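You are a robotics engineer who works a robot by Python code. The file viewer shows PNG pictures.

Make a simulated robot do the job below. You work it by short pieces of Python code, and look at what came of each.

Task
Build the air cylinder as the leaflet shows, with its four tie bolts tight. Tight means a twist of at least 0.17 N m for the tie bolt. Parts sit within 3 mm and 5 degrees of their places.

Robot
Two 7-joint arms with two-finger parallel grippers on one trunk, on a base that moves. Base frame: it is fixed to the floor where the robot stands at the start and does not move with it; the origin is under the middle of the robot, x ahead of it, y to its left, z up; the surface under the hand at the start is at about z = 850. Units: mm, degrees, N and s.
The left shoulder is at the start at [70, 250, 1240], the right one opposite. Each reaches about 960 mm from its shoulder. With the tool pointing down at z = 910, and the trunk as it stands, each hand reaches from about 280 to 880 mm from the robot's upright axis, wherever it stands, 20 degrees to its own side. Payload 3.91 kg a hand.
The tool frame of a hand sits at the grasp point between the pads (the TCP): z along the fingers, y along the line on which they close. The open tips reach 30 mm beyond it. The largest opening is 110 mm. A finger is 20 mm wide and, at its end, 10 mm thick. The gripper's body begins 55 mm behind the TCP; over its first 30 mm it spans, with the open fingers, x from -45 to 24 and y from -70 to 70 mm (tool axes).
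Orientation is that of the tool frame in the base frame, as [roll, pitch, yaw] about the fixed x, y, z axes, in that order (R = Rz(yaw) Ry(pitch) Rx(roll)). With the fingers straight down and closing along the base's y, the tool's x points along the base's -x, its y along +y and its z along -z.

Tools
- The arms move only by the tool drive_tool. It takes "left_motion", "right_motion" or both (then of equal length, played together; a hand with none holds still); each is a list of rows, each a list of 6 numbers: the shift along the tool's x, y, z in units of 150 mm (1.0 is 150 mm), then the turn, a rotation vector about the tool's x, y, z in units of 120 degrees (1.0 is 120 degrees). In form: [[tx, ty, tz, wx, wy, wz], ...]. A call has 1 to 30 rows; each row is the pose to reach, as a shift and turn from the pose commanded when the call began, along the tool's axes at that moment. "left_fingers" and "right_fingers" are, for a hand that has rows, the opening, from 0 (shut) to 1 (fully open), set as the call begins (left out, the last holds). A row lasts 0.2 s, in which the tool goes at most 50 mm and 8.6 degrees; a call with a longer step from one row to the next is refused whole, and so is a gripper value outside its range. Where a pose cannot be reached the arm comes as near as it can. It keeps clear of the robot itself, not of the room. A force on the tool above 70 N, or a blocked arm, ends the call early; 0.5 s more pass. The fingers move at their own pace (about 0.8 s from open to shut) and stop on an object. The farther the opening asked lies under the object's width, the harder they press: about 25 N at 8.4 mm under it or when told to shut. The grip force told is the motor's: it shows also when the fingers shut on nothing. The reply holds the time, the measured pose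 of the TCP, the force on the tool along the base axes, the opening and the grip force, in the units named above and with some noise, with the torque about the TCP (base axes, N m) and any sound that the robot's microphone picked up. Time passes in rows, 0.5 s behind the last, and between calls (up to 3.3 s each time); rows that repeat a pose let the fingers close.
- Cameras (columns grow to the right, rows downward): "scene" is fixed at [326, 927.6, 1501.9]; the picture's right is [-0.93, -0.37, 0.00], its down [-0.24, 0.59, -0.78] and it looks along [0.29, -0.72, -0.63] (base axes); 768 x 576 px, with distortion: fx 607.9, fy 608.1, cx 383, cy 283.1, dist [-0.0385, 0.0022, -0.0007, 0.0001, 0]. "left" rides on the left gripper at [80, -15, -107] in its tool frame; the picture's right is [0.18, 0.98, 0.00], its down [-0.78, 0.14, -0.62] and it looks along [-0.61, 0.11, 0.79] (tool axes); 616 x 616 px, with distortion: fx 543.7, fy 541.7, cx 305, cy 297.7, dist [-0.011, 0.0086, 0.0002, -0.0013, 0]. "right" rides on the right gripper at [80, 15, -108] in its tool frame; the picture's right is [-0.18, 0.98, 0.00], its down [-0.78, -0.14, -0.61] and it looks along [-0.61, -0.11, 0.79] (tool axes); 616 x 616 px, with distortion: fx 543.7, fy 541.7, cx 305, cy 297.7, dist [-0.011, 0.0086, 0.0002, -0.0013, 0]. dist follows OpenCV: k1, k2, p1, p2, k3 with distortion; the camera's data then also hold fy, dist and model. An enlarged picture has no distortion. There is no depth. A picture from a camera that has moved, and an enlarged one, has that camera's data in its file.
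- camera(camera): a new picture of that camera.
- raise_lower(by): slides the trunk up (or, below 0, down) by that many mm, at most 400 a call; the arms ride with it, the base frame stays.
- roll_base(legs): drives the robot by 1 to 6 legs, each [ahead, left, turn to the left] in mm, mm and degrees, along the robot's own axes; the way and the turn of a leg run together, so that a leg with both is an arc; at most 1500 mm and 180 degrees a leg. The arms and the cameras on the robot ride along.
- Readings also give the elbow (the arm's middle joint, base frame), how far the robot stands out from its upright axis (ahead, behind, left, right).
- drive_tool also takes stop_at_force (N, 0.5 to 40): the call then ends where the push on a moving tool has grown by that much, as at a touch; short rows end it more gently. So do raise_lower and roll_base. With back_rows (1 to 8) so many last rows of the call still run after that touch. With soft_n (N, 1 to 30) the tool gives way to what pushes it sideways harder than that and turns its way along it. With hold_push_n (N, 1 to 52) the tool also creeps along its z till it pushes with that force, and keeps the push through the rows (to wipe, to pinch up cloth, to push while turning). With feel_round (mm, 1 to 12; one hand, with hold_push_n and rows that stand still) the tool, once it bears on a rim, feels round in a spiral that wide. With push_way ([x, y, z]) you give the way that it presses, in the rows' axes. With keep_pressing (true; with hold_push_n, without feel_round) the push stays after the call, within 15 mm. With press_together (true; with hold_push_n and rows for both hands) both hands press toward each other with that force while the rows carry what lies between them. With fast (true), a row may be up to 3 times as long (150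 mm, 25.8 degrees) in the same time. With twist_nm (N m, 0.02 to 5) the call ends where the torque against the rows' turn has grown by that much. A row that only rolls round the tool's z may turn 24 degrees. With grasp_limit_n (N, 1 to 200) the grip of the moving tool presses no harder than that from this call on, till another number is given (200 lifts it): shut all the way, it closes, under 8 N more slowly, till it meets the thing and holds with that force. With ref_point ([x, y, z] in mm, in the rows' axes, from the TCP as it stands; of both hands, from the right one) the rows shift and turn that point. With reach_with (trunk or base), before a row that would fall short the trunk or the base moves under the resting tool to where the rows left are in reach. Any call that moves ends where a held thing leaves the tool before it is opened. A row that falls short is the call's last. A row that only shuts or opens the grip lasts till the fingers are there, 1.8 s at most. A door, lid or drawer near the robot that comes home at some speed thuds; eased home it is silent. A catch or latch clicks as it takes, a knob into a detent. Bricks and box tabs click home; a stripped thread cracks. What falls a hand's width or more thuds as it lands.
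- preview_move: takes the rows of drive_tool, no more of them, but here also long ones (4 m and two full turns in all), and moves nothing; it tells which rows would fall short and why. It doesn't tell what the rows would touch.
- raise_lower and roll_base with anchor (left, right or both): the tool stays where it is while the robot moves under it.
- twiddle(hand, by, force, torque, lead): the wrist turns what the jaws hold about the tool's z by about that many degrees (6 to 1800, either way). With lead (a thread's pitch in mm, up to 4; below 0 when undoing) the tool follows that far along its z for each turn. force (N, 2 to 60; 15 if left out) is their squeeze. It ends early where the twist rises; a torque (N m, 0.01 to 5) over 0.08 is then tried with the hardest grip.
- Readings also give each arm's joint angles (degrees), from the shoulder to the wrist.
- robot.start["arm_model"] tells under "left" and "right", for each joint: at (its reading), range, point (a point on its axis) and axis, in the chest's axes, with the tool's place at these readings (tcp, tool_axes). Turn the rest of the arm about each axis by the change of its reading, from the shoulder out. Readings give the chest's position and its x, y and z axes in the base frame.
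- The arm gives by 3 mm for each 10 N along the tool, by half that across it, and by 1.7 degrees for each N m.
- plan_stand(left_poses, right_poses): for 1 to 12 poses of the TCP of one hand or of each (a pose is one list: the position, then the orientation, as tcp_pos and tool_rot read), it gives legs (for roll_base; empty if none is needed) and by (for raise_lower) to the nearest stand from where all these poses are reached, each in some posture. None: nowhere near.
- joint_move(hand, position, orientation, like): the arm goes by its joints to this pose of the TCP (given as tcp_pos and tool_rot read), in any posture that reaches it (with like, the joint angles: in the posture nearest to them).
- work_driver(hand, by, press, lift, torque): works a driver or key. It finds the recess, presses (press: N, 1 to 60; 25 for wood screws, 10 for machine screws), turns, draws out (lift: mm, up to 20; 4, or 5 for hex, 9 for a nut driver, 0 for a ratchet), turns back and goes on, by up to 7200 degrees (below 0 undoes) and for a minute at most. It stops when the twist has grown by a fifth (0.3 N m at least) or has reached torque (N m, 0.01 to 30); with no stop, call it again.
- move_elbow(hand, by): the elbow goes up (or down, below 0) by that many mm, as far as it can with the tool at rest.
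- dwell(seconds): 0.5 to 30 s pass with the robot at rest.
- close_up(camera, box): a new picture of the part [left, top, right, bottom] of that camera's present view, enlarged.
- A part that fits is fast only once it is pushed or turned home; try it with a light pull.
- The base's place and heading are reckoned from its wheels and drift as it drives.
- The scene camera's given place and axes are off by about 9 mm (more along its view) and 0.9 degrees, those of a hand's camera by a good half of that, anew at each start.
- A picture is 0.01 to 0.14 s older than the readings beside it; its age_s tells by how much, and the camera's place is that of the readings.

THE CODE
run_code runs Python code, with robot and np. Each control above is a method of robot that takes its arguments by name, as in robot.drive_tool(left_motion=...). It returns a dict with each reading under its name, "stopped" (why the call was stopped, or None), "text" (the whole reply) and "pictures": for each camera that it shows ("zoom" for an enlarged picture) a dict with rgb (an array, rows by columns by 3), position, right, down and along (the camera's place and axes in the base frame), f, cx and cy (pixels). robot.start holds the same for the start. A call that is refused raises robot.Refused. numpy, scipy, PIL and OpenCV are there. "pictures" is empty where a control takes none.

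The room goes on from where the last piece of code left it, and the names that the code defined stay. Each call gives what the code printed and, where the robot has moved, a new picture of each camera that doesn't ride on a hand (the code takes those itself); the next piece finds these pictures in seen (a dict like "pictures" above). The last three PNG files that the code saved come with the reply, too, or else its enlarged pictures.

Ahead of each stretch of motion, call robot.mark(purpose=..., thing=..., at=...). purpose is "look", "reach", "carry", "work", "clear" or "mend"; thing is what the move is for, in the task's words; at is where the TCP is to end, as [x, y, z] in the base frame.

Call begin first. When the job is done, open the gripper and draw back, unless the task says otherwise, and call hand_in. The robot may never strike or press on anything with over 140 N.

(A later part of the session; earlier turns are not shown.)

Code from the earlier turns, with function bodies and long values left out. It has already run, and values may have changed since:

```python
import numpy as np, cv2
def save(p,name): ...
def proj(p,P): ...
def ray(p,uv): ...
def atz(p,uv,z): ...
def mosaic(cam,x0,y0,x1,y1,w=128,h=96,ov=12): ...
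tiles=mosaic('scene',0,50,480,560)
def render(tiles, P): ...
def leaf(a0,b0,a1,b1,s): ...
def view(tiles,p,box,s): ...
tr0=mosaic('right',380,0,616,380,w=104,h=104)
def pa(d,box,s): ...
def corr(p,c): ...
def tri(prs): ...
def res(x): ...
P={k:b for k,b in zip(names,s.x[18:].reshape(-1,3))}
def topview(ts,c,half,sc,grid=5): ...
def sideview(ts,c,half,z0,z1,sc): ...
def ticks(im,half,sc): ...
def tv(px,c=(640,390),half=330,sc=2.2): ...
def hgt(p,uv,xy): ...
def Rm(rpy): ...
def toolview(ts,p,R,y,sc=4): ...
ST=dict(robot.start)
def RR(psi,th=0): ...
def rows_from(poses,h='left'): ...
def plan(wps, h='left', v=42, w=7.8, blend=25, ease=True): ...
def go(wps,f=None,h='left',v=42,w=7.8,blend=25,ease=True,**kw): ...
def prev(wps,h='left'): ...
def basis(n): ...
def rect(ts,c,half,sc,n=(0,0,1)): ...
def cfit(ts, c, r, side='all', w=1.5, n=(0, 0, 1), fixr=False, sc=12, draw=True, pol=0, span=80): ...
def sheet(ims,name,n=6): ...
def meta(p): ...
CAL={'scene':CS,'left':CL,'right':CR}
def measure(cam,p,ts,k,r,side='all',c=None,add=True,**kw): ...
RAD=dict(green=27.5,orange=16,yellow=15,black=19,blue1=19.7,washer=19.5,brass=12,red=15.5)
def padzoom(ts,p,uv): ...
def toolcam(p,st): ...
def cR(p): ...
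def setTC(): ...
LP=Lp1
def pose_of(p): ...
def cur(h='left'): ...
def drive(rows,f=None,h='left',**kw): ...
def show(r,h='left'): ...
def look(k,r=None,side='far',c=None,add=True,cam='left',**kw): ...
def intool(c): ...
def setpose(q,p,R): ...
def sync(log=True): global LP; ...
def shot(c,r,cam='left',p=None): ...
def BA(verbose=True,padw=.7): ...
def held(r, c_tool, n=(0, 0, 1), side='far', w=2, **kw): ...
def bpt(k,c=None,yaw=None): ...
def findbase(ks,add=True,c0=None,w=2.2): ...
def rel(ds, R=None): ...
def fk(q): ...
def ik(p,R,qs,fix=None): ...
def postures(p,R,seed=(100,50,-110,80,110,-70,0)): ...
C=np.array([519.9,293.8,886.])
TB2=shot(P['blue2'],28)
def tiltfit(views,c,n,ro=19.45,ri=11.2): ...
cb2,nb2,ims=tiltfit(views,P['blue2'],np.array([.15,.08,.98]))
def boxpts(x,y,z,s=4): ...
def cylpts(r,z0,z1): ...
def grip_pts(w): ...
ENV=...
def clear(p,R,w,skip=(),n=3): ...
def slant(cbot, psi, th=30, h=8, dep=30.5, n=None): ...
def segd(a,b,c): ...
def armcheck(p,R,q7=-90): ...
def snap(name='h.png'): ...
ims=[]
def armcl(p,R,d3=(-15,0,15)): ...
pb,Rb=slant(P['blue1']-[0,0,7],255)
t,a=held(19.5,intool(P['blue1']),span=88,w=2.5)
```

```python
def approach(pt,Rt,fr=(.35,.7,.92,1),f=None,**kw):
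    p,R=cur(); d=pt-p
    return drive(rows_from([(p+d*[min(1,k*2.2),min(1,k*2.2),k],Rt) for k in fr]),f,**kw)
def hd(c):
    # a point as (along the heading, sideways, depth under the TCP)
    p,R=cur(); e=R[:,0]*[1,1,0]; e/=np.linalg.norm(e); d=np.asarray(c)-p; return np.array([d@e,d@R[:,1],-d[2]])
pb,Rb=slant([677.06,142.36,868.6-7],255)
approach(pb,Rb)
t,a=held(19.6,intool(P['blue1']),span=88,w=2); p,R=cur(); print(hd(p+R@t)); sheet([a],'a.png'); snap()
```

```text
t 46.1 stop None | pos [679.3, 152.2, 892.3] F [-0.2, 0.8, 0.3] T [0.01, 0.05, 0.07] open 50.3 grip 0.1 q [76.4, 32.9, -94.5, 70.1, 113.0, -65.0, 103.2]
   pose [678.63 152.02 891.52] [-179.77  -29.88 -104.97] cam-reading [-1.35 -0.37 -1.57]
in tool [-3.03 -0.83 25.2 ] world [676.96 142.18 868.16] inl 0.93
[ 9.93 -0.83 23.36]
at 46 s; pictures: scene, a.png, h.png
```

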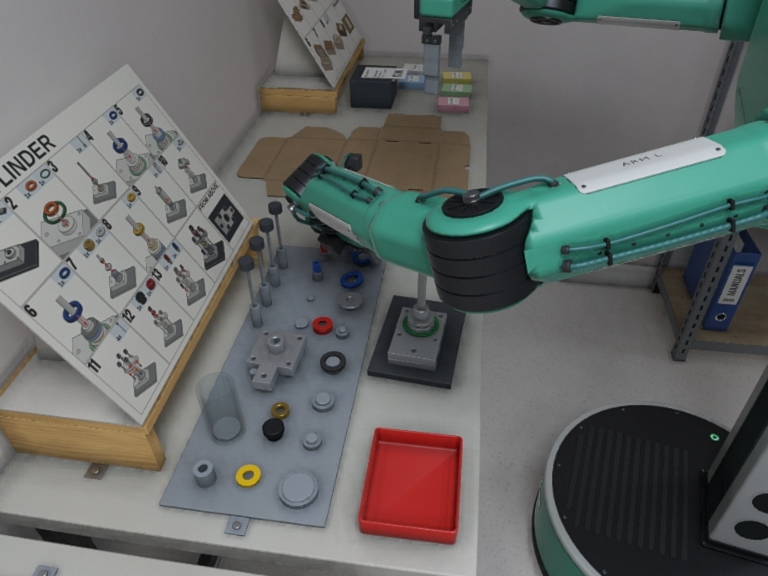

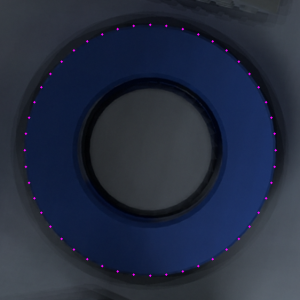

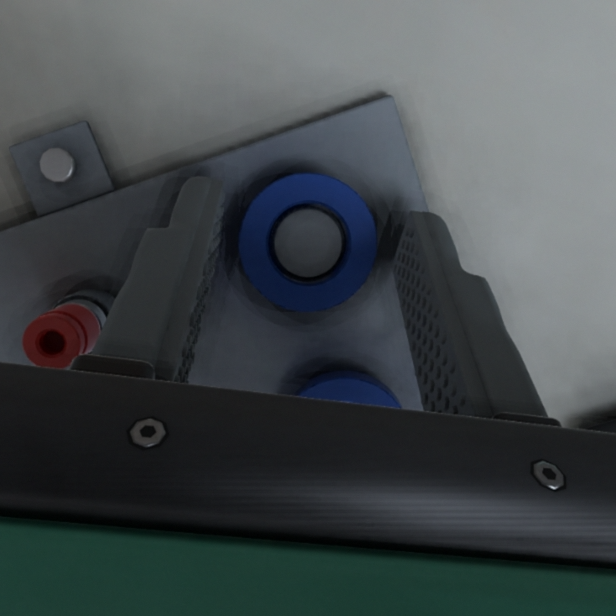

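```python
def nudge(cur_hd,want):
    p,R=cur(); e=R[:,0]*[1,1,0]; e/=np.linalg.norm(e); d=np.asarray(cur_hd)-want; return d[0]*e+d[1]*R[:,1]-d[2]*np.array([0,0,1.])
p,R=cur(); drive(rel([nudge(hd(p+R@t),[8.5,0,22.9])]*2),f=0,grasp_limit_n=20)
t,a=held(19.6,[-4,0,24],span=60,w=2); p,R=cur(); print(hd(p+R@t))
ROD=np.array([520.5,293.6,1037.])
def over(cw,t,R): return np.asarray(cw)-R@t
Rp=RR(250,30); pt=over(ROD+[0,0,12+7],t,Rp)
robot.mark(purpose='carry',thing='first blue piston seal',at=list(over([C[0],C[1],911.5],t,Rp)))
go([(p+[0,0,45],R),([640,200,1060],Rp),(pt+[25,-20,22],Rp),(pt,Rp)],blend=22)
snap()
```

```text
t 46.9 stop None | pos [680.1, 150.9, 891.0] F [0.5, 0.1, 0.4] T [-0.01, -0.01, -0.01] open 38.4 grip 19.1 q [76.2, 32.6, -94.3, 69.7, 113.1, -65.1, 103.1]
   pose [679.38 151.01 891.31] [-179.93  -30.14 -104.85] cam-reading [-1.44  0.23  0.62]
in tool [-3.56 -0.38 23.42] world [677.55 142.52 869.27] inl 0.81
[ 8.68 -0.38 22.04]
t 49.3 stop None | pos [523.1, 300.6, 1077.8] F [0.2, -0.6, -0.1] T [0.01, -0.01, 0.02] open 38.3 grip 19.5 q [90.4, 65.8, -89.8, 105.3, 118.1, -80.7, 107.3]
   pose [ 522.86  300.32 1077.51] [-179.74  -29.61 -110.14] cam-reading [-0.49 -0.55 -0.58]
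at 49 s; pictures: scene, h.png
```

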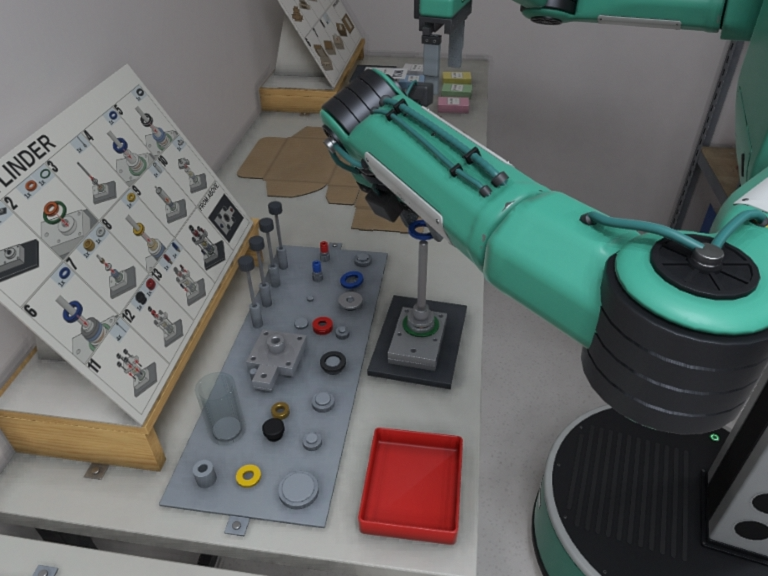

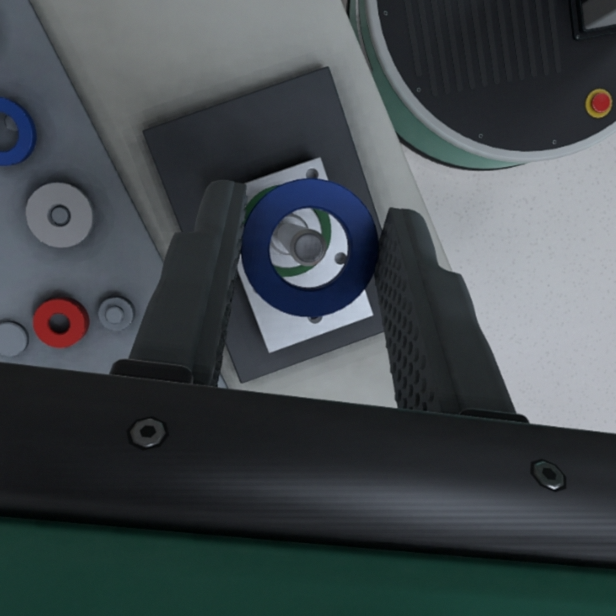

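```python
p,R=cur(); ims=[]
t,a=held(19.6,t,span=88,w=1.5); ims.append(a); cw=p+R@t
a,ci=look('ID',11.3,'all',c=cw,w=1,add=False); ims.append(a)
a,cr=look('rodtop',6,'far',c=ROD-[0,0,2],w=2,add=False,span=88); ims.append(a)
sheet(ims,'a.png'); print(hd(ci),cr-ci)
```

```text
in tool [-4.02 -0.22 24.06] world [ 520.28  292.34 1054.61] inl 0.84
left ID [ 520.63  292.03 1054.61] r 11.04 inl 0.81
left rodtop [ 519.18  293.36 1035.  ] r 5.92 inl 0.85
[ 8.56 -0.65 22.9 ] [ -1.45   1.33 -19.61]
at 49 s; pictures: a.png
```

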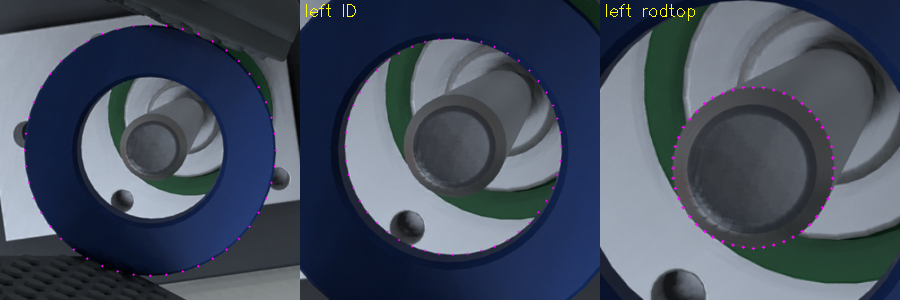

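```python
dx,dy=-1.1,1.0
drive(rel([[dx,dy,-z] for z in (10,30,55,80,100,113.5)]),stop_at_force=5)
snap(); z2=shot(C+[0,0,100],100,'scene')[0]; save(z2,'b.png')
p,R=cur(); t,a=held(19.6,t,span=88,w=1.5)
```

```text
t 54.3 stop None | pos [522.2, 300.6, 966.2] F [-0.6, 0.1, 0.9] T [0.01, 0.01, -0.03] open 38.3 grip 19.0 q [82.6, 64.6, -95.8, 103.3, 113.2, -70.3, 101.3]
   pose [522.52 301.8  966.78] [-179.86  -29.52 -110.13] cam-reading [0.64 2.4  1.17]
in tool [-3.92 -0.25 23.91] world [519.93 293.83 944.04] inl 0.64
at 54 s; pictures: scene, h.png, b.png
```

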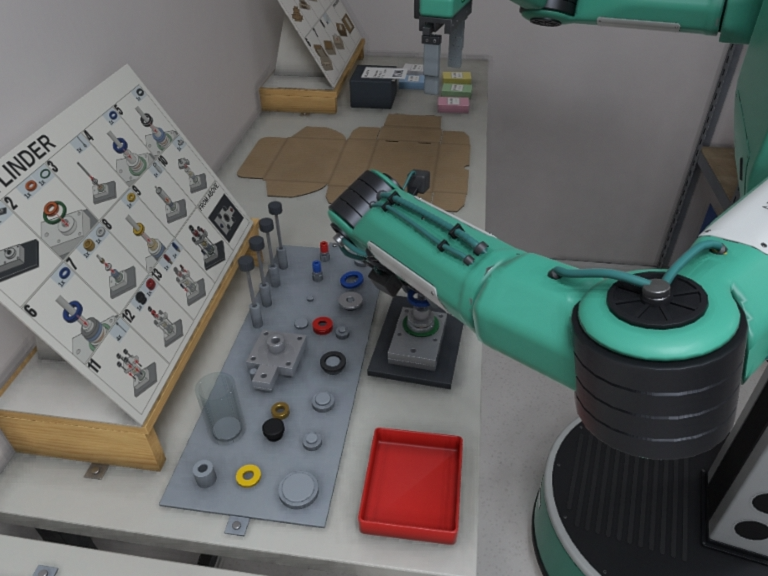

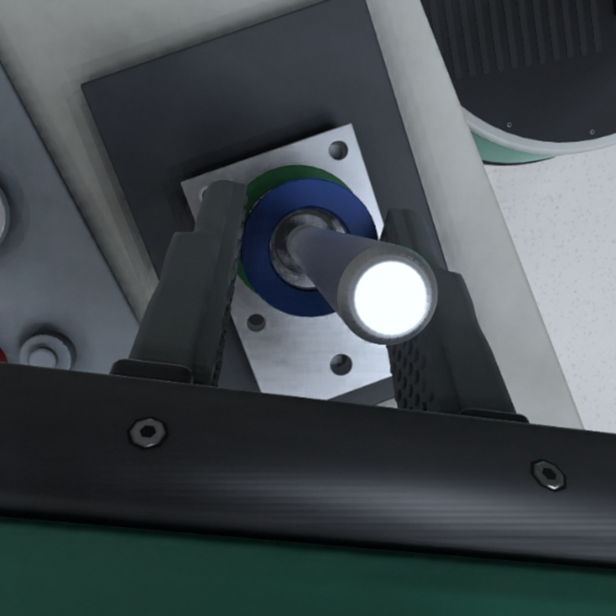

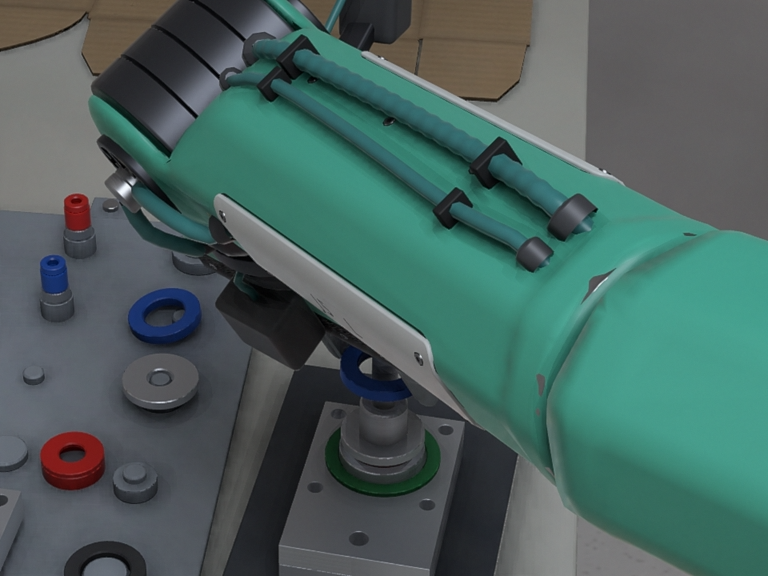

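```python
cb,ims=findbase(['h2','h3','port'],w=2.5,add=False); p,R=cur(); t,a=held(19.6,[-3.9,-.25,23.9],span=88,w=1); ims.append(a); cw=p+R@t
a,ci=look('ID',11.1,'far',c=cw,w=1,add=False,span=88); ims.append(a)
a,ch=look('hub',10.7,'far',c=cb+[0,0,38],w=1.2,add=False,span=60); ims.append(a)
sheet(ims,'a.png'); print(cb-cw)
```

```text
left h2 [497.33 264.02 886.  ] r 3.81 inl 1.00
left h3 [541.82 322.85 886.  ] r 3.57 inl 0.62
left port [512.01 347.08 886.  ] r 4.63 inl 0.93
base seen at [519.59 293.4  886.62   7.96] res [-0.04 -0.05  0.15  0.04 -0.11  0.01  0.09 -0.11]
in tool [-3.97 -0.23 23.97] world [519.91 293.86 943.97] inl 0.68
left ID [520.05 293.75 943.97] r 10.96 inl 0.56
left hub [519.39 293.59 924.62] r 10.59 inl 0.47
[ -0.32  -0.45 -57.34]
at 54 s; pictures: a.png
```

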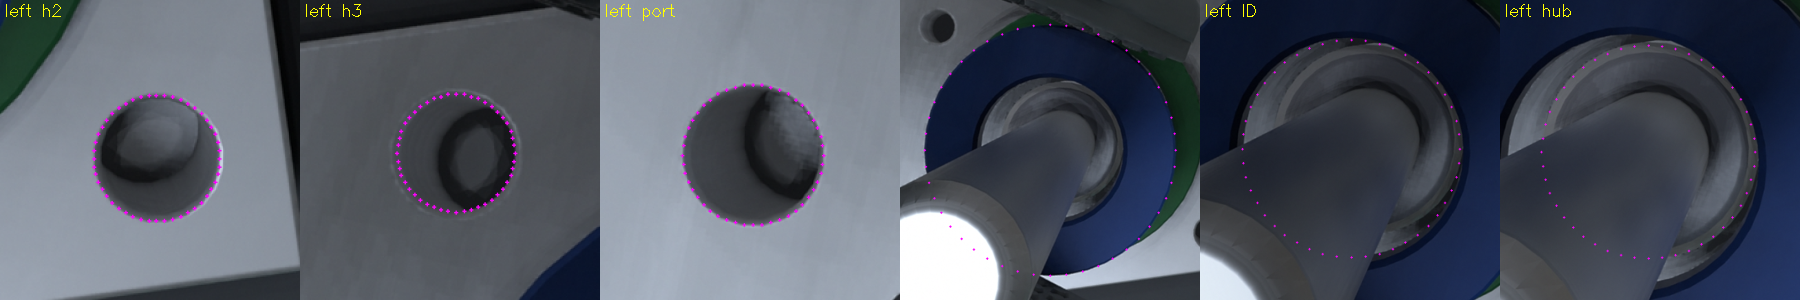

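```python
dx,dy=-.4,-.35
drive(rel([[dx,dy,-z] for z in (5,10,15,21,27,30.5,32.5)]),stop_at_force=5)
cb,ims=findbase(['h2','h3','port'],w=2.5,add=False); p,R=cur(); t,a=held(19.6,[-3.9,-.25,23.9],span=88,w=1); cw=p+R@t; print(cw-cb); snap()
```

```text
t 56.1 stop None | pos [522.8, 299.7, 933.6] F [1.2, 1.0, 2.2] T [-0.03, -0.09, 0.0] open 38.3 grip 19.4 q [79.4, 63.8, -96.4, 102.2, 111.7, -67.4, 99.9]
   pose [522.18 300.25 934.55] [-179.66  -29.51 -110.13] cam-reading [-1.24  1.1   1.91]
left h2 [498.36 263.27 886.  ] r 3.78 inl 1.00
left h3 [542.54 321.77 886.  ] r 3.49 inl 0.77
left port [513.1  345.86 886.  ] r 4.40 inl 0.48
base seen at [520.44 292.56 885.48   7.92] res [-0.01  0.03 -0.1   0.02  0.12 -0.05 -0.08 -0.15]
in tool [-3.81 -0.29 23.7 ] world [519.71 292.25 912.05] inl 0.65
[-0.73 -0.31 26.58]
at 56 s; pictures: scene, h.png
```

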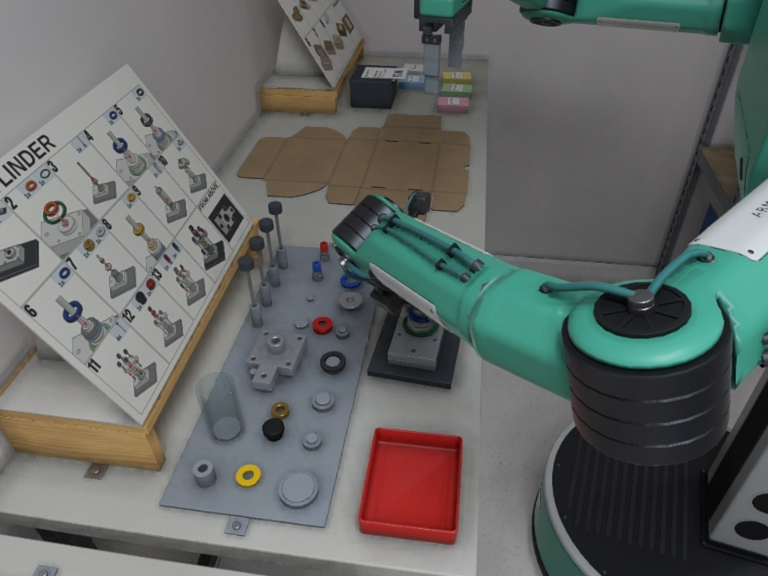

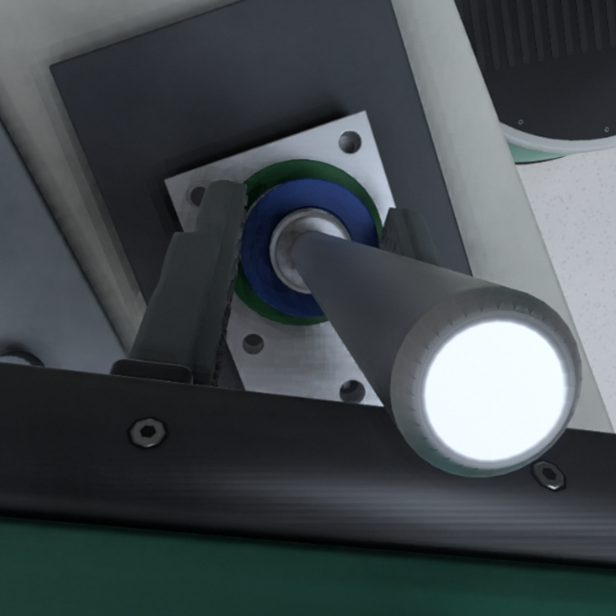

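```python
def pathcl(wps,w,skip=(),**kw):
    ps=plan(wps,v=12,w=4,**kw); c=sorted([clear(a,b,w,skip,1)[0]+(i,) for i,(a,b) in enumerate(ps)]); print('room',c[:2],'of',len(ps)); return c[0][0]
def backoff(back=45,up=25,f=50,thing=''):
    p,R=cur(); e=R[:,0]*[1,1,0]; e/=np.linalg.norm(e); z=np.array([0,0,1.])
    robot.mark(purpose='clear',thing=thing,at=list(p-back*e+up*z))
    drive(rel([0*z,-.15*back*e+.3*up*z,-.6*back*e+.75*up*z,-back*e+up*z]),f=f)
ENV['blue1']=(P['blue1'][:2],15,866); ENV['stack']=(C[:2],20,927)
backoff(thing='first blue piston seal'); snap('a.png')
pb,Rb=slant(P['black']-[0,0,8],200,h=8.5,dep=30)
wps=[(pb+[-25,-8,55],RR(215,30)),(pb+[0,0,30],Rb)]
if pathcl(wps,48)>5:
    robot.mark(purpose='reach',thing='black piston ring',at=list(pb))
    go(wps,f=47); t,a=held(18.6,intool(P['black']),span=88,w=2.5); snap(); print(armcl(pb,Rb,(0,)))
```

```text
t 57.6 stop None | pos [536.1, 343.4, 957.3] F [-1.1, 0.2, -0.6] T [0.02, 0.01, 0.0] open 50.3 grip 0.1 q [82.3, 65.8, -96.3, 97.4, 115.6, -72.7, 94.3]
   pose [536.48 344.33 956.75] [ 179.93  -29.92 -109.97] cam-reading [ 0.76  1.85 -1.1 ]
room [(21.7, 'black', 13), (22.1, 'stack', 0)] of 14
t 59.8 stop None | pos [627.5, 392.8, 924.5] F [-0.2, 0.1, -0.5] T [-0.01, 0.03, 0.01] open 47.4 grip 0.1 q [79.8, 44.2, -96.0, 62.1, 107.3, -98.7, 37.3]
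   pose [627.14 391.89 924.5 ] [ 179.63  -29.78 -159.94] cam-reading [-0.72 -1.83 -0.01]
in tool [-20.01   0.74  52.9 ] world [618.41 389.85 868.65] inl 1.00
[([76, 42, -96, 58, 107, -97, 34], 128)]
at 60 s; pictures: scene, a.png, h.png
```

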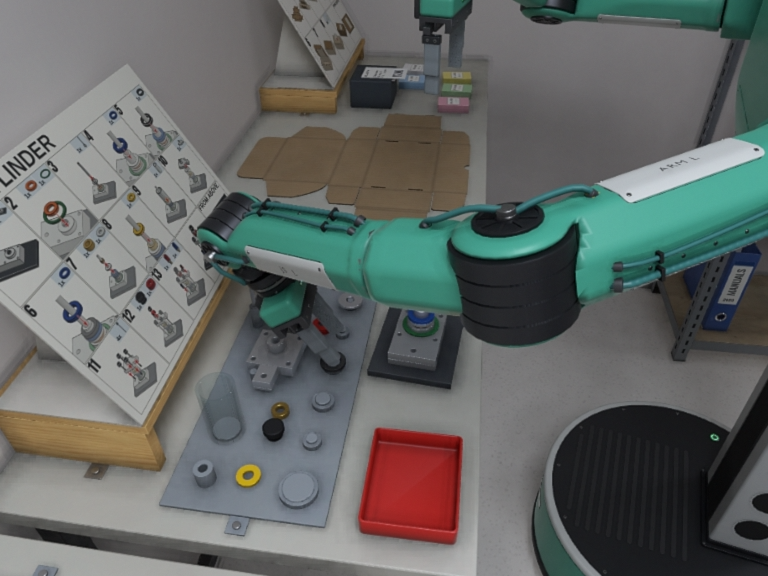

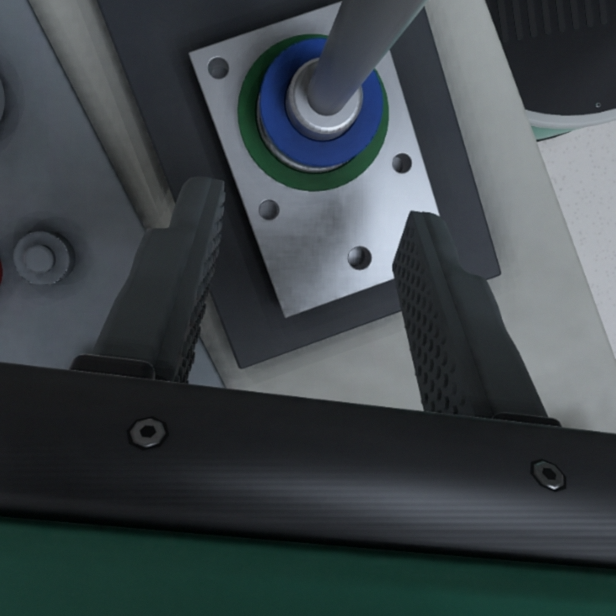

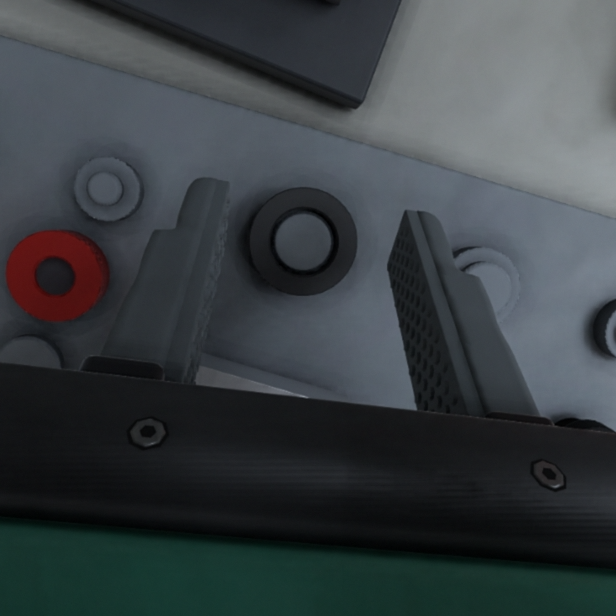

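```python
p,R=cur(); cw=p+R@t; look('red',w=3,span=88); 
pb,Rb=slant(cw-[0,0,8],200,h=8.5,dep=31)
approach(pb,Rb)
t,a=held(18.6,intool(cw),span=88,w=2); p,R=cur(); e=hd(p+R@t); print(e)
if np.abs(e-[8.5,0,23]).max()<3:
    drive(rel([nudge(e,[8.5,0,23])]*2),f=0,grasp_limit_n=20)
    t,a=held(18.6,[-4,0,24],span=60,w=2); p,R=cur(); print(hd(p+R@t))
    Rp=RR(245,30); pt=over(ROD+[0,0,12+8],t,Rp)
    robot.mark(purpose='carry',thing='black piston ring',at=list(over([C[0],C[1],920],t,Rp)))
    go([(p+[0,0,45],R),([590,370,1050],RR(225,30)),(pt+[20,25,20],Rp),(pt,Rp)],blend=22)
    p,R=cur(); ims=[]
    t,a=held(18.6,t,span=88,w=1.5); ims.append(a); cw=p+R@t
    a,ci=look('ID',11.1,'all',c=cw,w=1,add=False); ims.append(a)
    a,cr=look('rodtop',6,'far',c=ROD-[0,0,2],w=2,add=False,span=88); ims.append(a)
    sheet(ims,'a.png'); print(hd(ci),cr-ci); snap()
```

```text
left red [668.34 321.67 865.37] r 15.54 inl 1.00
t 60.9 stop None | pos [626.7, 392.3, 890.3] F [0.2, 0.1, -0.5] T [0.03, 0.0, 0.01] open 47.4 grip 0.0 q [76.5, 43.0, -95.5, 59.6, 106.5, -96.4, 35.2]
   pose [626.28 392.29 890.34] [-179.56  -29.88 -160.32] cam-reading [-0.84 -0.01  0.08]
in tool [-4.25  0.23 22.79] world [619.04 389.76 868.46] inl 0.65
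[ 7.67  0.23 21.88]
t 61.6 stop None | pos [626.7, 393.5, 890.0] F [-0.3, 0.2, -0.6] T [0.02, 0.0, 0.03] open 36.2 grip 12.4 q [76.5, 42.8, -95.4, 58.9, 106.6, -96.7, 34.7]
   pose [627.08 393.09 890.57] [-179.57  -30.07 -160.41] cam-reading [ 0.76 -0.83  1.14]
in tool [-3.11 -0.18 23.93] world [618.44 389.63 868.31] inl 0.96
[ 9.3  -0.18 22.26]
t 63.9 stop None | pos [524.8, 302.2, 1081.5] F [0.3, 0.7, 0.2] T [-0.01, -0.03, -0.01] open 36.0 grip 19.6 q [91.9, 64.6, -90.6, 103.8, 119.6, -83.7, 103.0]
   pose [ 523.99  301.96 1081.  ] [ 179.95  -29.52 -114.74] cam-reading [-1.62 -0.47 -0.99]
in tool [-3.22 -0.15 23.97] world [ 520.34  293.73 1058.56] inl 0.94
left ID [ 520.67  293.4  1058.56] r 11.07 inl 0.94
left rodtop [ 518.75  295.3  1035.  ] r 4.66 inl 0.46
[ 9.17 -0.59 22.45] [ -1.92   1.9  -23.56]
at 64 s; pictures: scene, a.png, h.png
```

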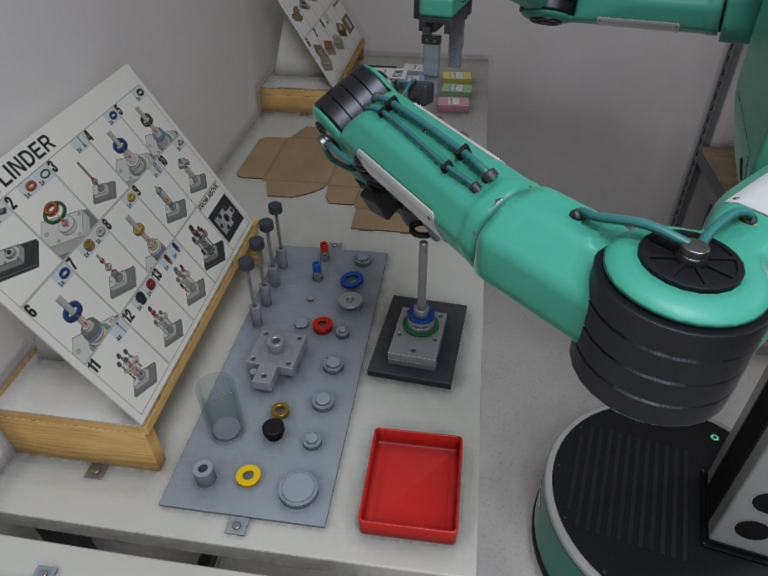

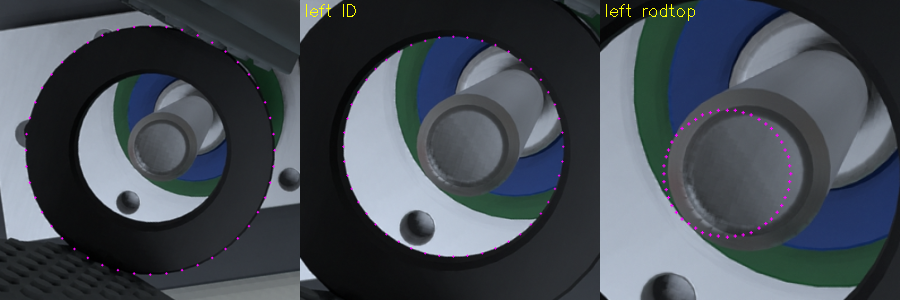

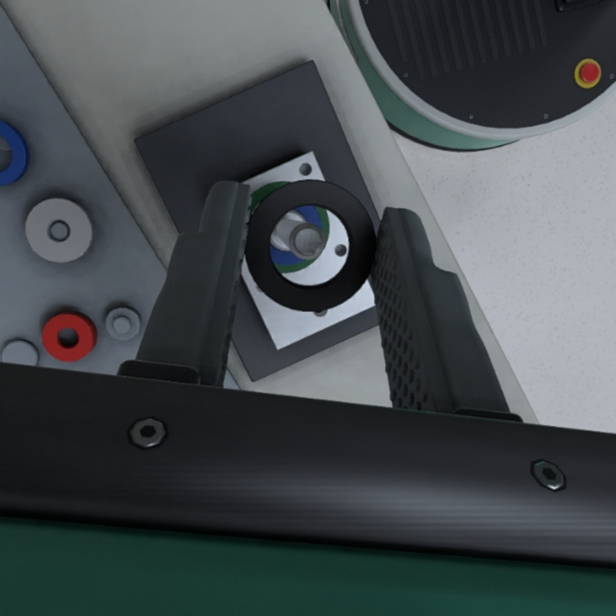

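```python
def slide(dx,dy,dz,**kw):
    p,R=cur(); return go([(p+[dx,dy,-8],R),(p+[dx,dy,-dz],R)],v=26,blend=5,**kw)
def athub(r,t,ks=('h2','h3','port')):
    cb,ims=findbase(list(ks),w=2.5,add=False); p,R=cur(); t,a=held(r,t,span=88,w=1); ims.append(a); cw=p+R@t
    return cb,cw,t,ims
slide(-1.2,0,116)
cb,cw,t,ims=athub(18.6,t)
a,ci=look('ID',11.1,'far',c=cw,w=1,add=False,span=88); ims.append(a)
a,ch=look('hub',10.7,'far',c=cb+[0,0,38],w=1.2,add=False,span=60); ims.append(a)
sheet(ims,'a.png'); print(cb-cw); snap()
```

```text
t 65.5 stop None | pos [523.1, 300.8, 961.6] F [-0.6, -0.4, -0.4] T [0.02, -0.01, 0.02] open 36.0 grip 18.9 q [80.0, 63.1, -93.7, 101.4, 112.8, -72.9, 96.8]
   pose [522.73 300.79 961.68] [ 179.97  -29.69 -114.81] cam-reading [-0.74 -0.02  0.16]
left h2 [497.35 263.69 886.  ] r 3.77 inl 1.00
left h3 [541.4  322.15 886.  ] r 3.57 inl 0.54
left port [511.82 346.1  886.  ] r 4.60 inl 0.93
base seen at [519.31 292.97 885.02   8.04] res [-0.04 -0.05  0.09 -0.03 -0.05  0.08 -0.15 -0.03]
in tool [-3.   -0.28 23.7 ] world [519.14 292.39 939.61] inl 0.68
left ID [519.11 291.46 939.61] r 11.76 inl 0.35
left hub [520.21 291.66 923.02] r 11.64 inl 0.42
[  0.17   0.58 -54.59]
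at 65 s; pictures: scene, a.png, h.png
```

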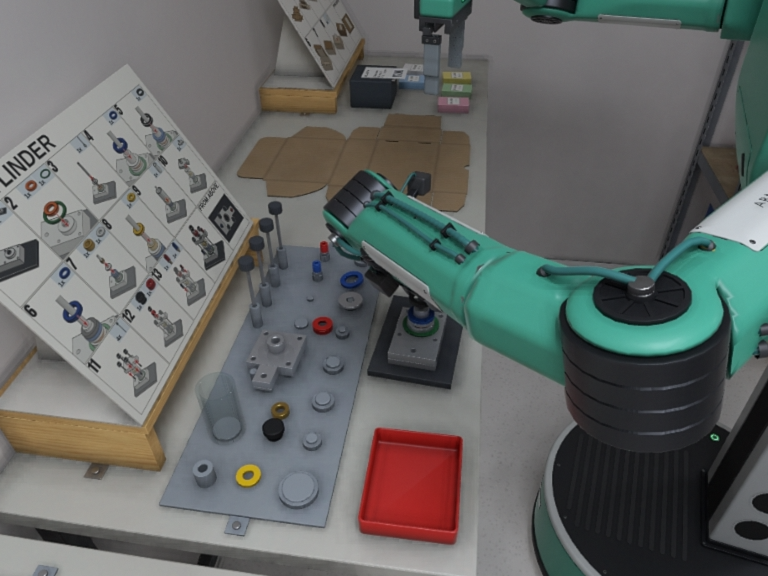

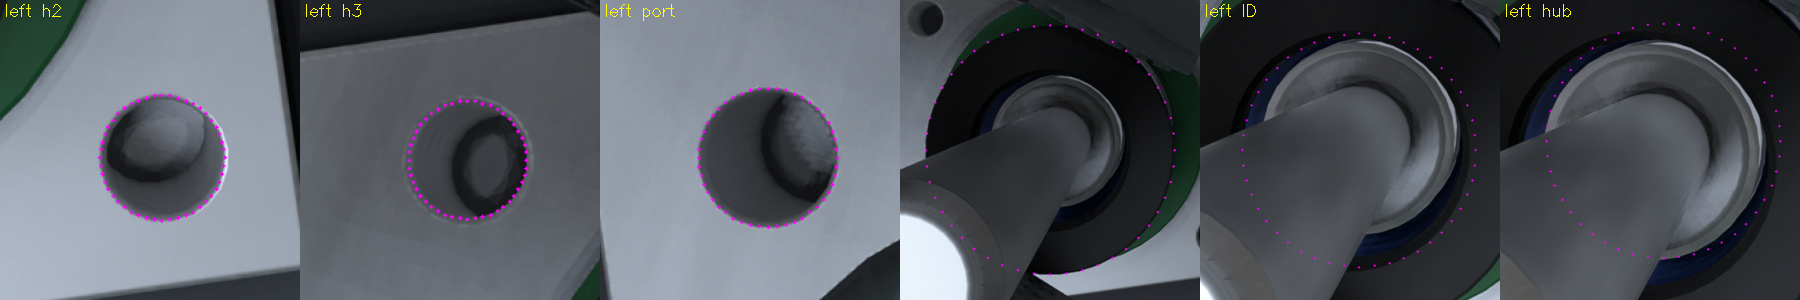

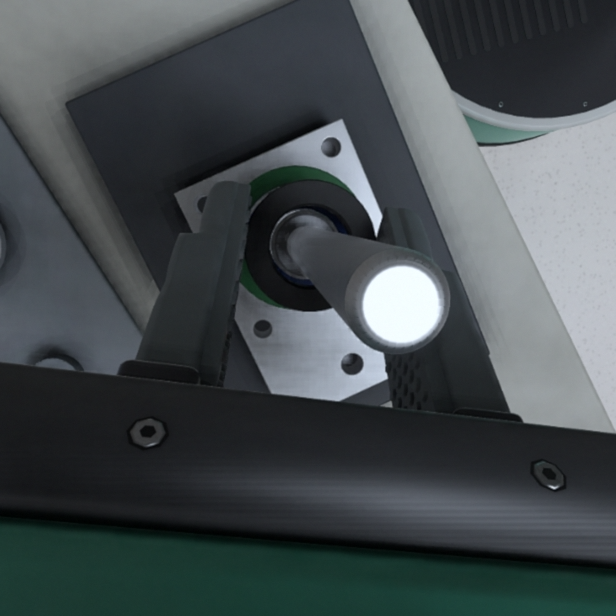

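```python
dx,dy=.2,.45
drive(rel([[dx,dy,-z] for z in (4,8,13,17,19.5,21.2)]),stop_at_force=5)
cb,cw,t,ims=athub(18.6,[-3.2,-.15,23.9]); print(cw-cb); snap()
```

```text
t 66.9 stop None | pos [523.8, 299.9, 942.3] F [-0.8, 1.2, -0.2] T [0.01, 0.0, 0.0] open 36.0 grip 20.0 q [78.1, 62.4, -94.1, 100.3, 112.0, -71.4, 95.7]
   pose [524.06 300.45 942.53] [ 179.87  -29.66 -114.87] cam-reading [0.53 1.11 0.47]
left h2 [498.16 263.22 886.  ] r 3.79 inl 1.00
left h3 [542.39 321.7  886.  ] r 3.49 inl 0.85
left port [512.77 345.92 886.  ] r 4.61 inl 0.91
base seen at [520.24 292.51 885.66   7.95] res [ 0.02 -0.08  0.12  0.18 -0.14 -0.1  -0.05 -0.12]
in tool [-3.12 -0.16 23.83] world [520.34 292.17 920.28] inl 0.71
[ 0.11 -0.34 34.62]
at 67 s; pictures: scene, h.png
```

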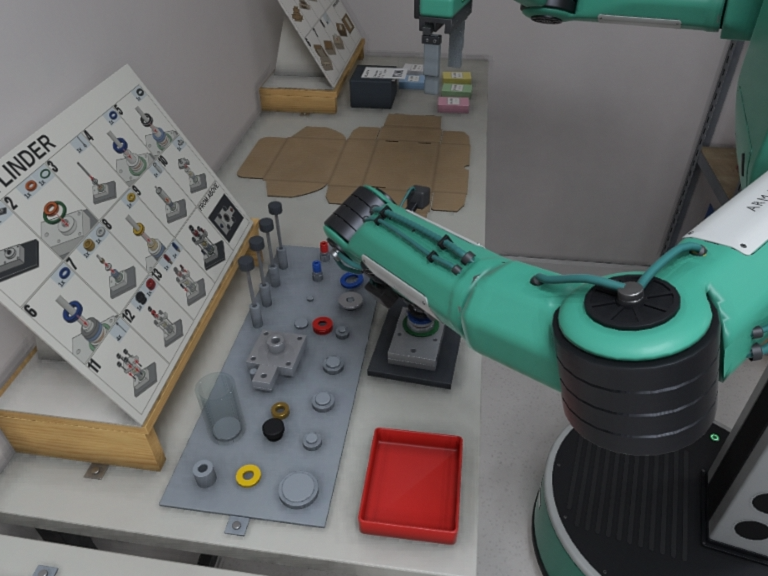

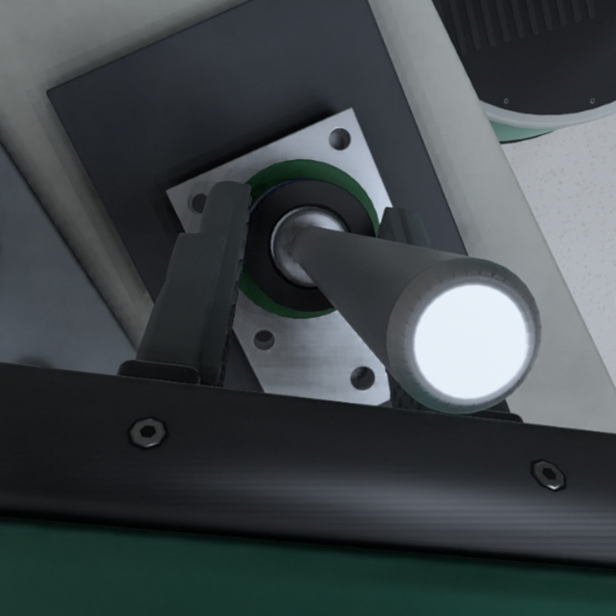

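```python
ENV['black']=(P['black'][:2],14,866)
backoff(f=48,thing='black piston ring'); snap('a.png')
for psi in(270,280,290):
    pb,Rb=slant(cb2-7*nb2,psi,h=7,dep=33,n=nb2); Q=pb+grip_pts(48)@Rb.T
    print(psi,clear(pb,Rb,48,skip=('blue2',)),'lowest',Q[:,2].min(),armcl(pb,Rb,(0,10)))
pb,Rb=slant(cb2-7*nb2,280,h=7,dep=33,n=nb2)
wps=[([615,335,985],RR(262,30)),(pb+[-6,30,62],Rb),(pb+[0,0,30],Rb)]
pathcl(wps,48)
```

```text
t 68.4 stop None | pos [544.0, 341.9, 967.2] F [0.7, -0.3, -0.3] T [0.01, 0.01, -0.06] open 48.0 grip 0.1 q [79.5, 64.0, -91.9, 95.3, 114.5, -77.1, 90.7]
   pose [543.   342.03 967.47] [ 179.87  -29.79 -114.81] cam-reading [-2.    0.26  0.55]
270 [(6.9, 'bfit'), (13.3, 'b3'), (21.5, 'b2')] lowest 853.7094439939322 [([73, 39, -92, 68, 119, -65, 109], 60), ([68, 39, -82, 68, 112, -69, 111], 55)]
280 [(7.6, 'bfit'), (25.4, 'b3'), (28.6, 'washer')] lowest 853.272474334968 [([73, 41, -92, 73, 116, -59, 122], 55), ([67, 41, -82, 73, 109, -63, 124], 51)]
290 [(8.9, 'bfit'), (28.6, 'blue1'), (32.8, 'washer')] lowest 852.9850069174729 [([73, 43, -92, 78, 110, -54, 135], 47), ([66, 43, -82, 78, 104, -59, 137], 43)]
room [(15.7, 'bfit', 20), (16.2, 'bfit', 19)] of 21
at 68 s; pictures: scene, a.png
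```

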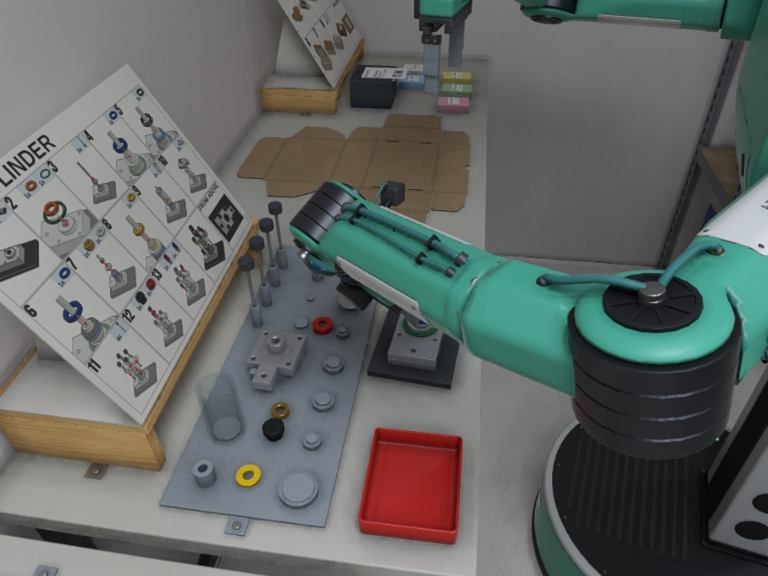

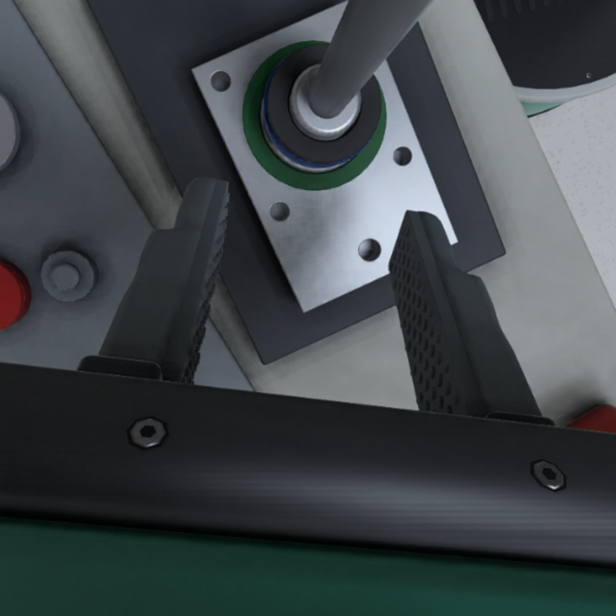

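```python
robot.mark(purpose='reach',thing='second blue piston seal',at=list(pb))
go(wps,f=48); t,a=held(19.6,intool(cb2),n=nb2,span=88,w=2.5); snap(); print(armcl(pb,Rb,(0,)))
p,R=cur(); cw=p+R@t
TB3=shot(cw,28); views=[[corr(x,CAL['scene']) for x in tiles],[corr(x,CAL['right']) for x in tr0],[corr(x,CAL['left']) for x in TB2],[corr(x,CAL['left']) for x in TB3]]
cb3,nb3,ims=tiltfit(views,cb2,nb2); sheet([a]+ims[-2:],'a.png')
```

```text
t 70.3 stop None | pos [671.9, 210.9, 918.7] F [-0.4, 0.6, -0.2] T [0.02, 0.03, 0.0] open 48.0 grip 0.1 q [76.2, 42.9, -92.6, 76.8, 116.1, -60.2, 124.2]
   pose [671.92 211.2  918.59] [170.18 -33.44 -74.99] cam-reading [ 0.03  0.6  -0.21]
in tool [-23.85  -5.64  50.  ] world [671.06 202.91 863.54] inl 1.00
[([73, 41, -93, 73, 116, -59, 121], 55)]
[671.52 202.91 862.97] [0.12 0.08 0.99] tilt 8.3 toward 35.0 [19.88 11.18] 0.32076670936308904
[671.53 202.9  862.91] [0.12 0.08 0.99] tilt 8.3 toward 35.0 [19.92 11.14] 0.32304068146498743
[671.53 202.9  862.92] [0.12 0.08 0.99] tilt 8.3 toward 34.9 [19.91 11.14] 0.32139415220748063
at 70 s; pictures: scene, h.png, a.png
```

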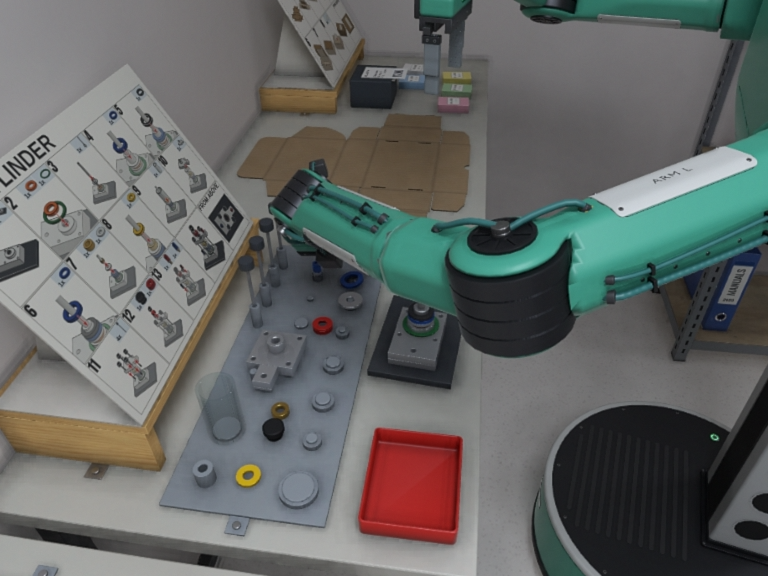

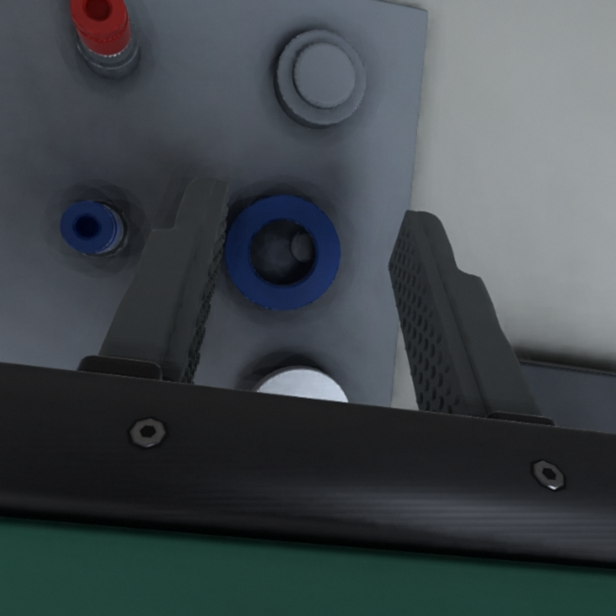

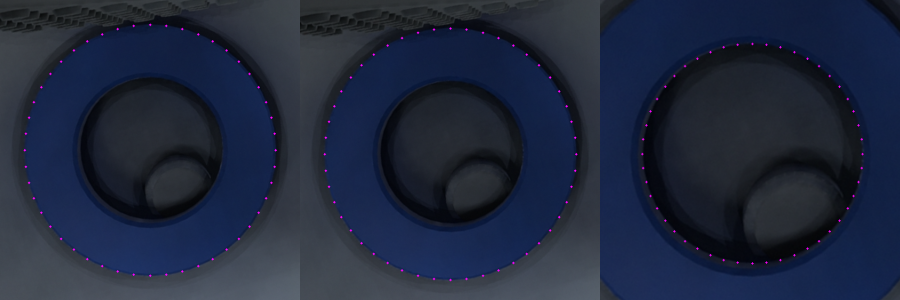

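```python
pb,Rb=slant(cw-7*nb3,280,h=7,dep=33.2,n=nb3)
approach(pb,Rb,stop_at_force=4)
t,a=held(19.6,intool(cw),n=nb3,span=88,w=2); want=Rb.T@(cw-pb); print(want); snap()
```

```text
t 71.9 stop None | pos [674.3, 213.3, 888.2] F [-0.4, 0.1, 1.2] T [-0.02, -0.04, -0.02] open 47.9 grip 0.1 q [75.1, 41.9, -94.5, 75.1, 116.1, -57.5, 122.6]
   pose [673.82 213.12 889.33] [170.97 -33.04 -74.95] cam-reading [-0.96 -0.35  2.26]
in tool [-6.88  0.04 27.03] world [671.97 203.53 863.21] inl 0.96
[-7.04 -0.   26.19]
at 72 s; pictures: scene, h.png
```

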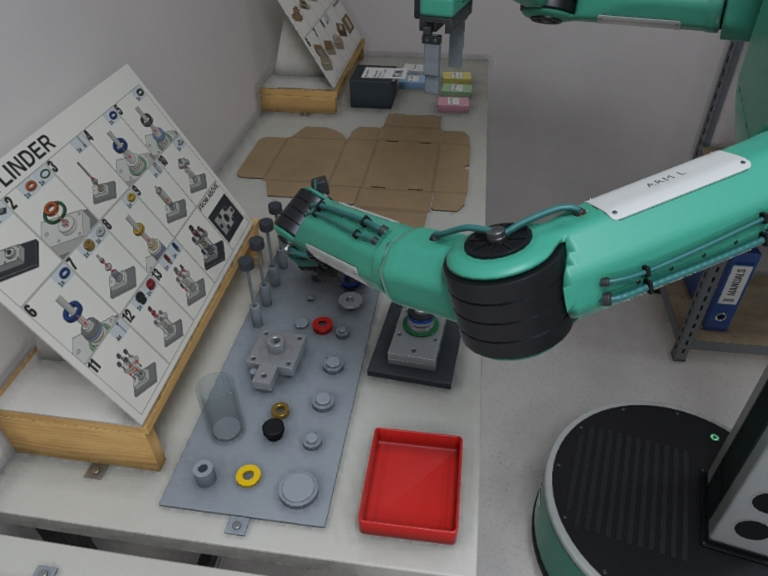

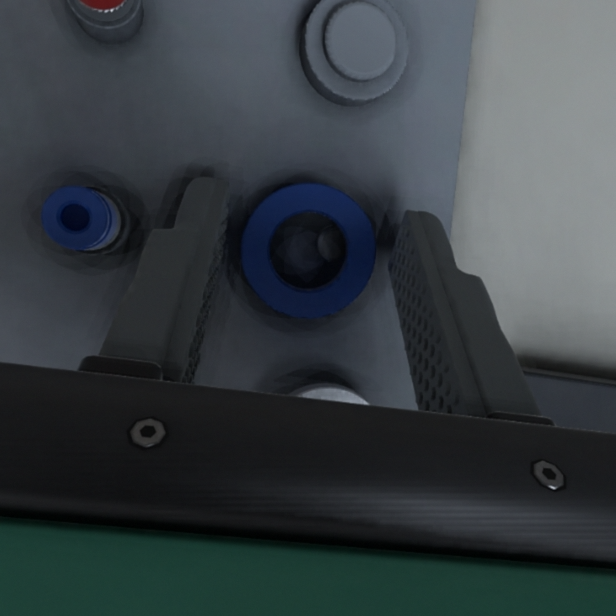

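```python
drive(rel([[0,0,-.7]]*3),f=0,grasp_limit_n=20)
t,a=held(19.6,[-6.6,0,26.4],n=nb3,span=60,w=2); p,R=cur()
if abs(ST['left_opening']-38.3)<1.5:
    Rp=RR(260,30); pt=over(ROD+[0,0,12+7],t,Rp)
    wps=[(p+[0,0,45],R),([625,250,1050],RR(268,30)),(pt+[28,-10,22],Rp),(pt,Rp)]
    robot.mark(purpose='carry',thing='second blue piston seal',at=list(over([C[0],C[1],927],t,Rp)))
    go(wps,blend=22)
    p,R=cur(); ims=[]
    t,a=held(19.6,t,span=88,w=1.5); ims.append(a); cw=p+R@t
    a,ci=look('ID',11.1,'all',c=cw,w=1,add=False); ims.append(a)
    a,cr=look('rodtop',6,'all',c=ROD+[-1,0,-2],w=1.5,add=False,fixr=True); ims.append(a)
    sheet(ims,'a.png'); print(hd(ci),cr-cw); snap(); save(shot(cw,25)[0],'b.png')
```

```text
t 72.8 stop None | pos [674.0, 213.7, 887.7] F [-1.0, -0.8, 2.6] T [-0.06, 0.09, 0.03] open 37.7 grip 20.1 q [74.8, 42.1, -94.4, 75.2, 116.2, -57.3, 122.1]
   pose [673.68 213.61 888.67] [171.24 -33.37 -75.26] cam-reading [-0.64 -0.18  1.95]
in tool [-6.14 -0.15 26.64] world [672.28 203.56 863.29] inl 0.82
t 75.1 stop None | pos [523.3, 299.0, 1081.5] F [0.2, -0.9, -0.4] T [0.01, 0.01, -0.01] open 37.7 grip 19.8 q [92.1, 68.1, -91.2, 108.0, 117.3, -76.0, 116.8]
   pose [ 522.64  299.55 1082.11] [179.8  -29.97 -99.87] cam-reading [-1.32  1.11  1.22]
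in tool [-6.42 -0.04 27.02] world [ 521.23  291.74 1055.5 ] inl 0.88
left ID [ 521.61  291.49 1055.5 ] r 11.07 inl 0.75
left rodtop [ 520.06  292.27 1035.  ] r 6.00 inl 0.87
[ 8.12 -0.46 26.61] [ -1.17   0.53 -20.5 ]
at 75 s; pictures: scene, a.png, h.png, b.png
```

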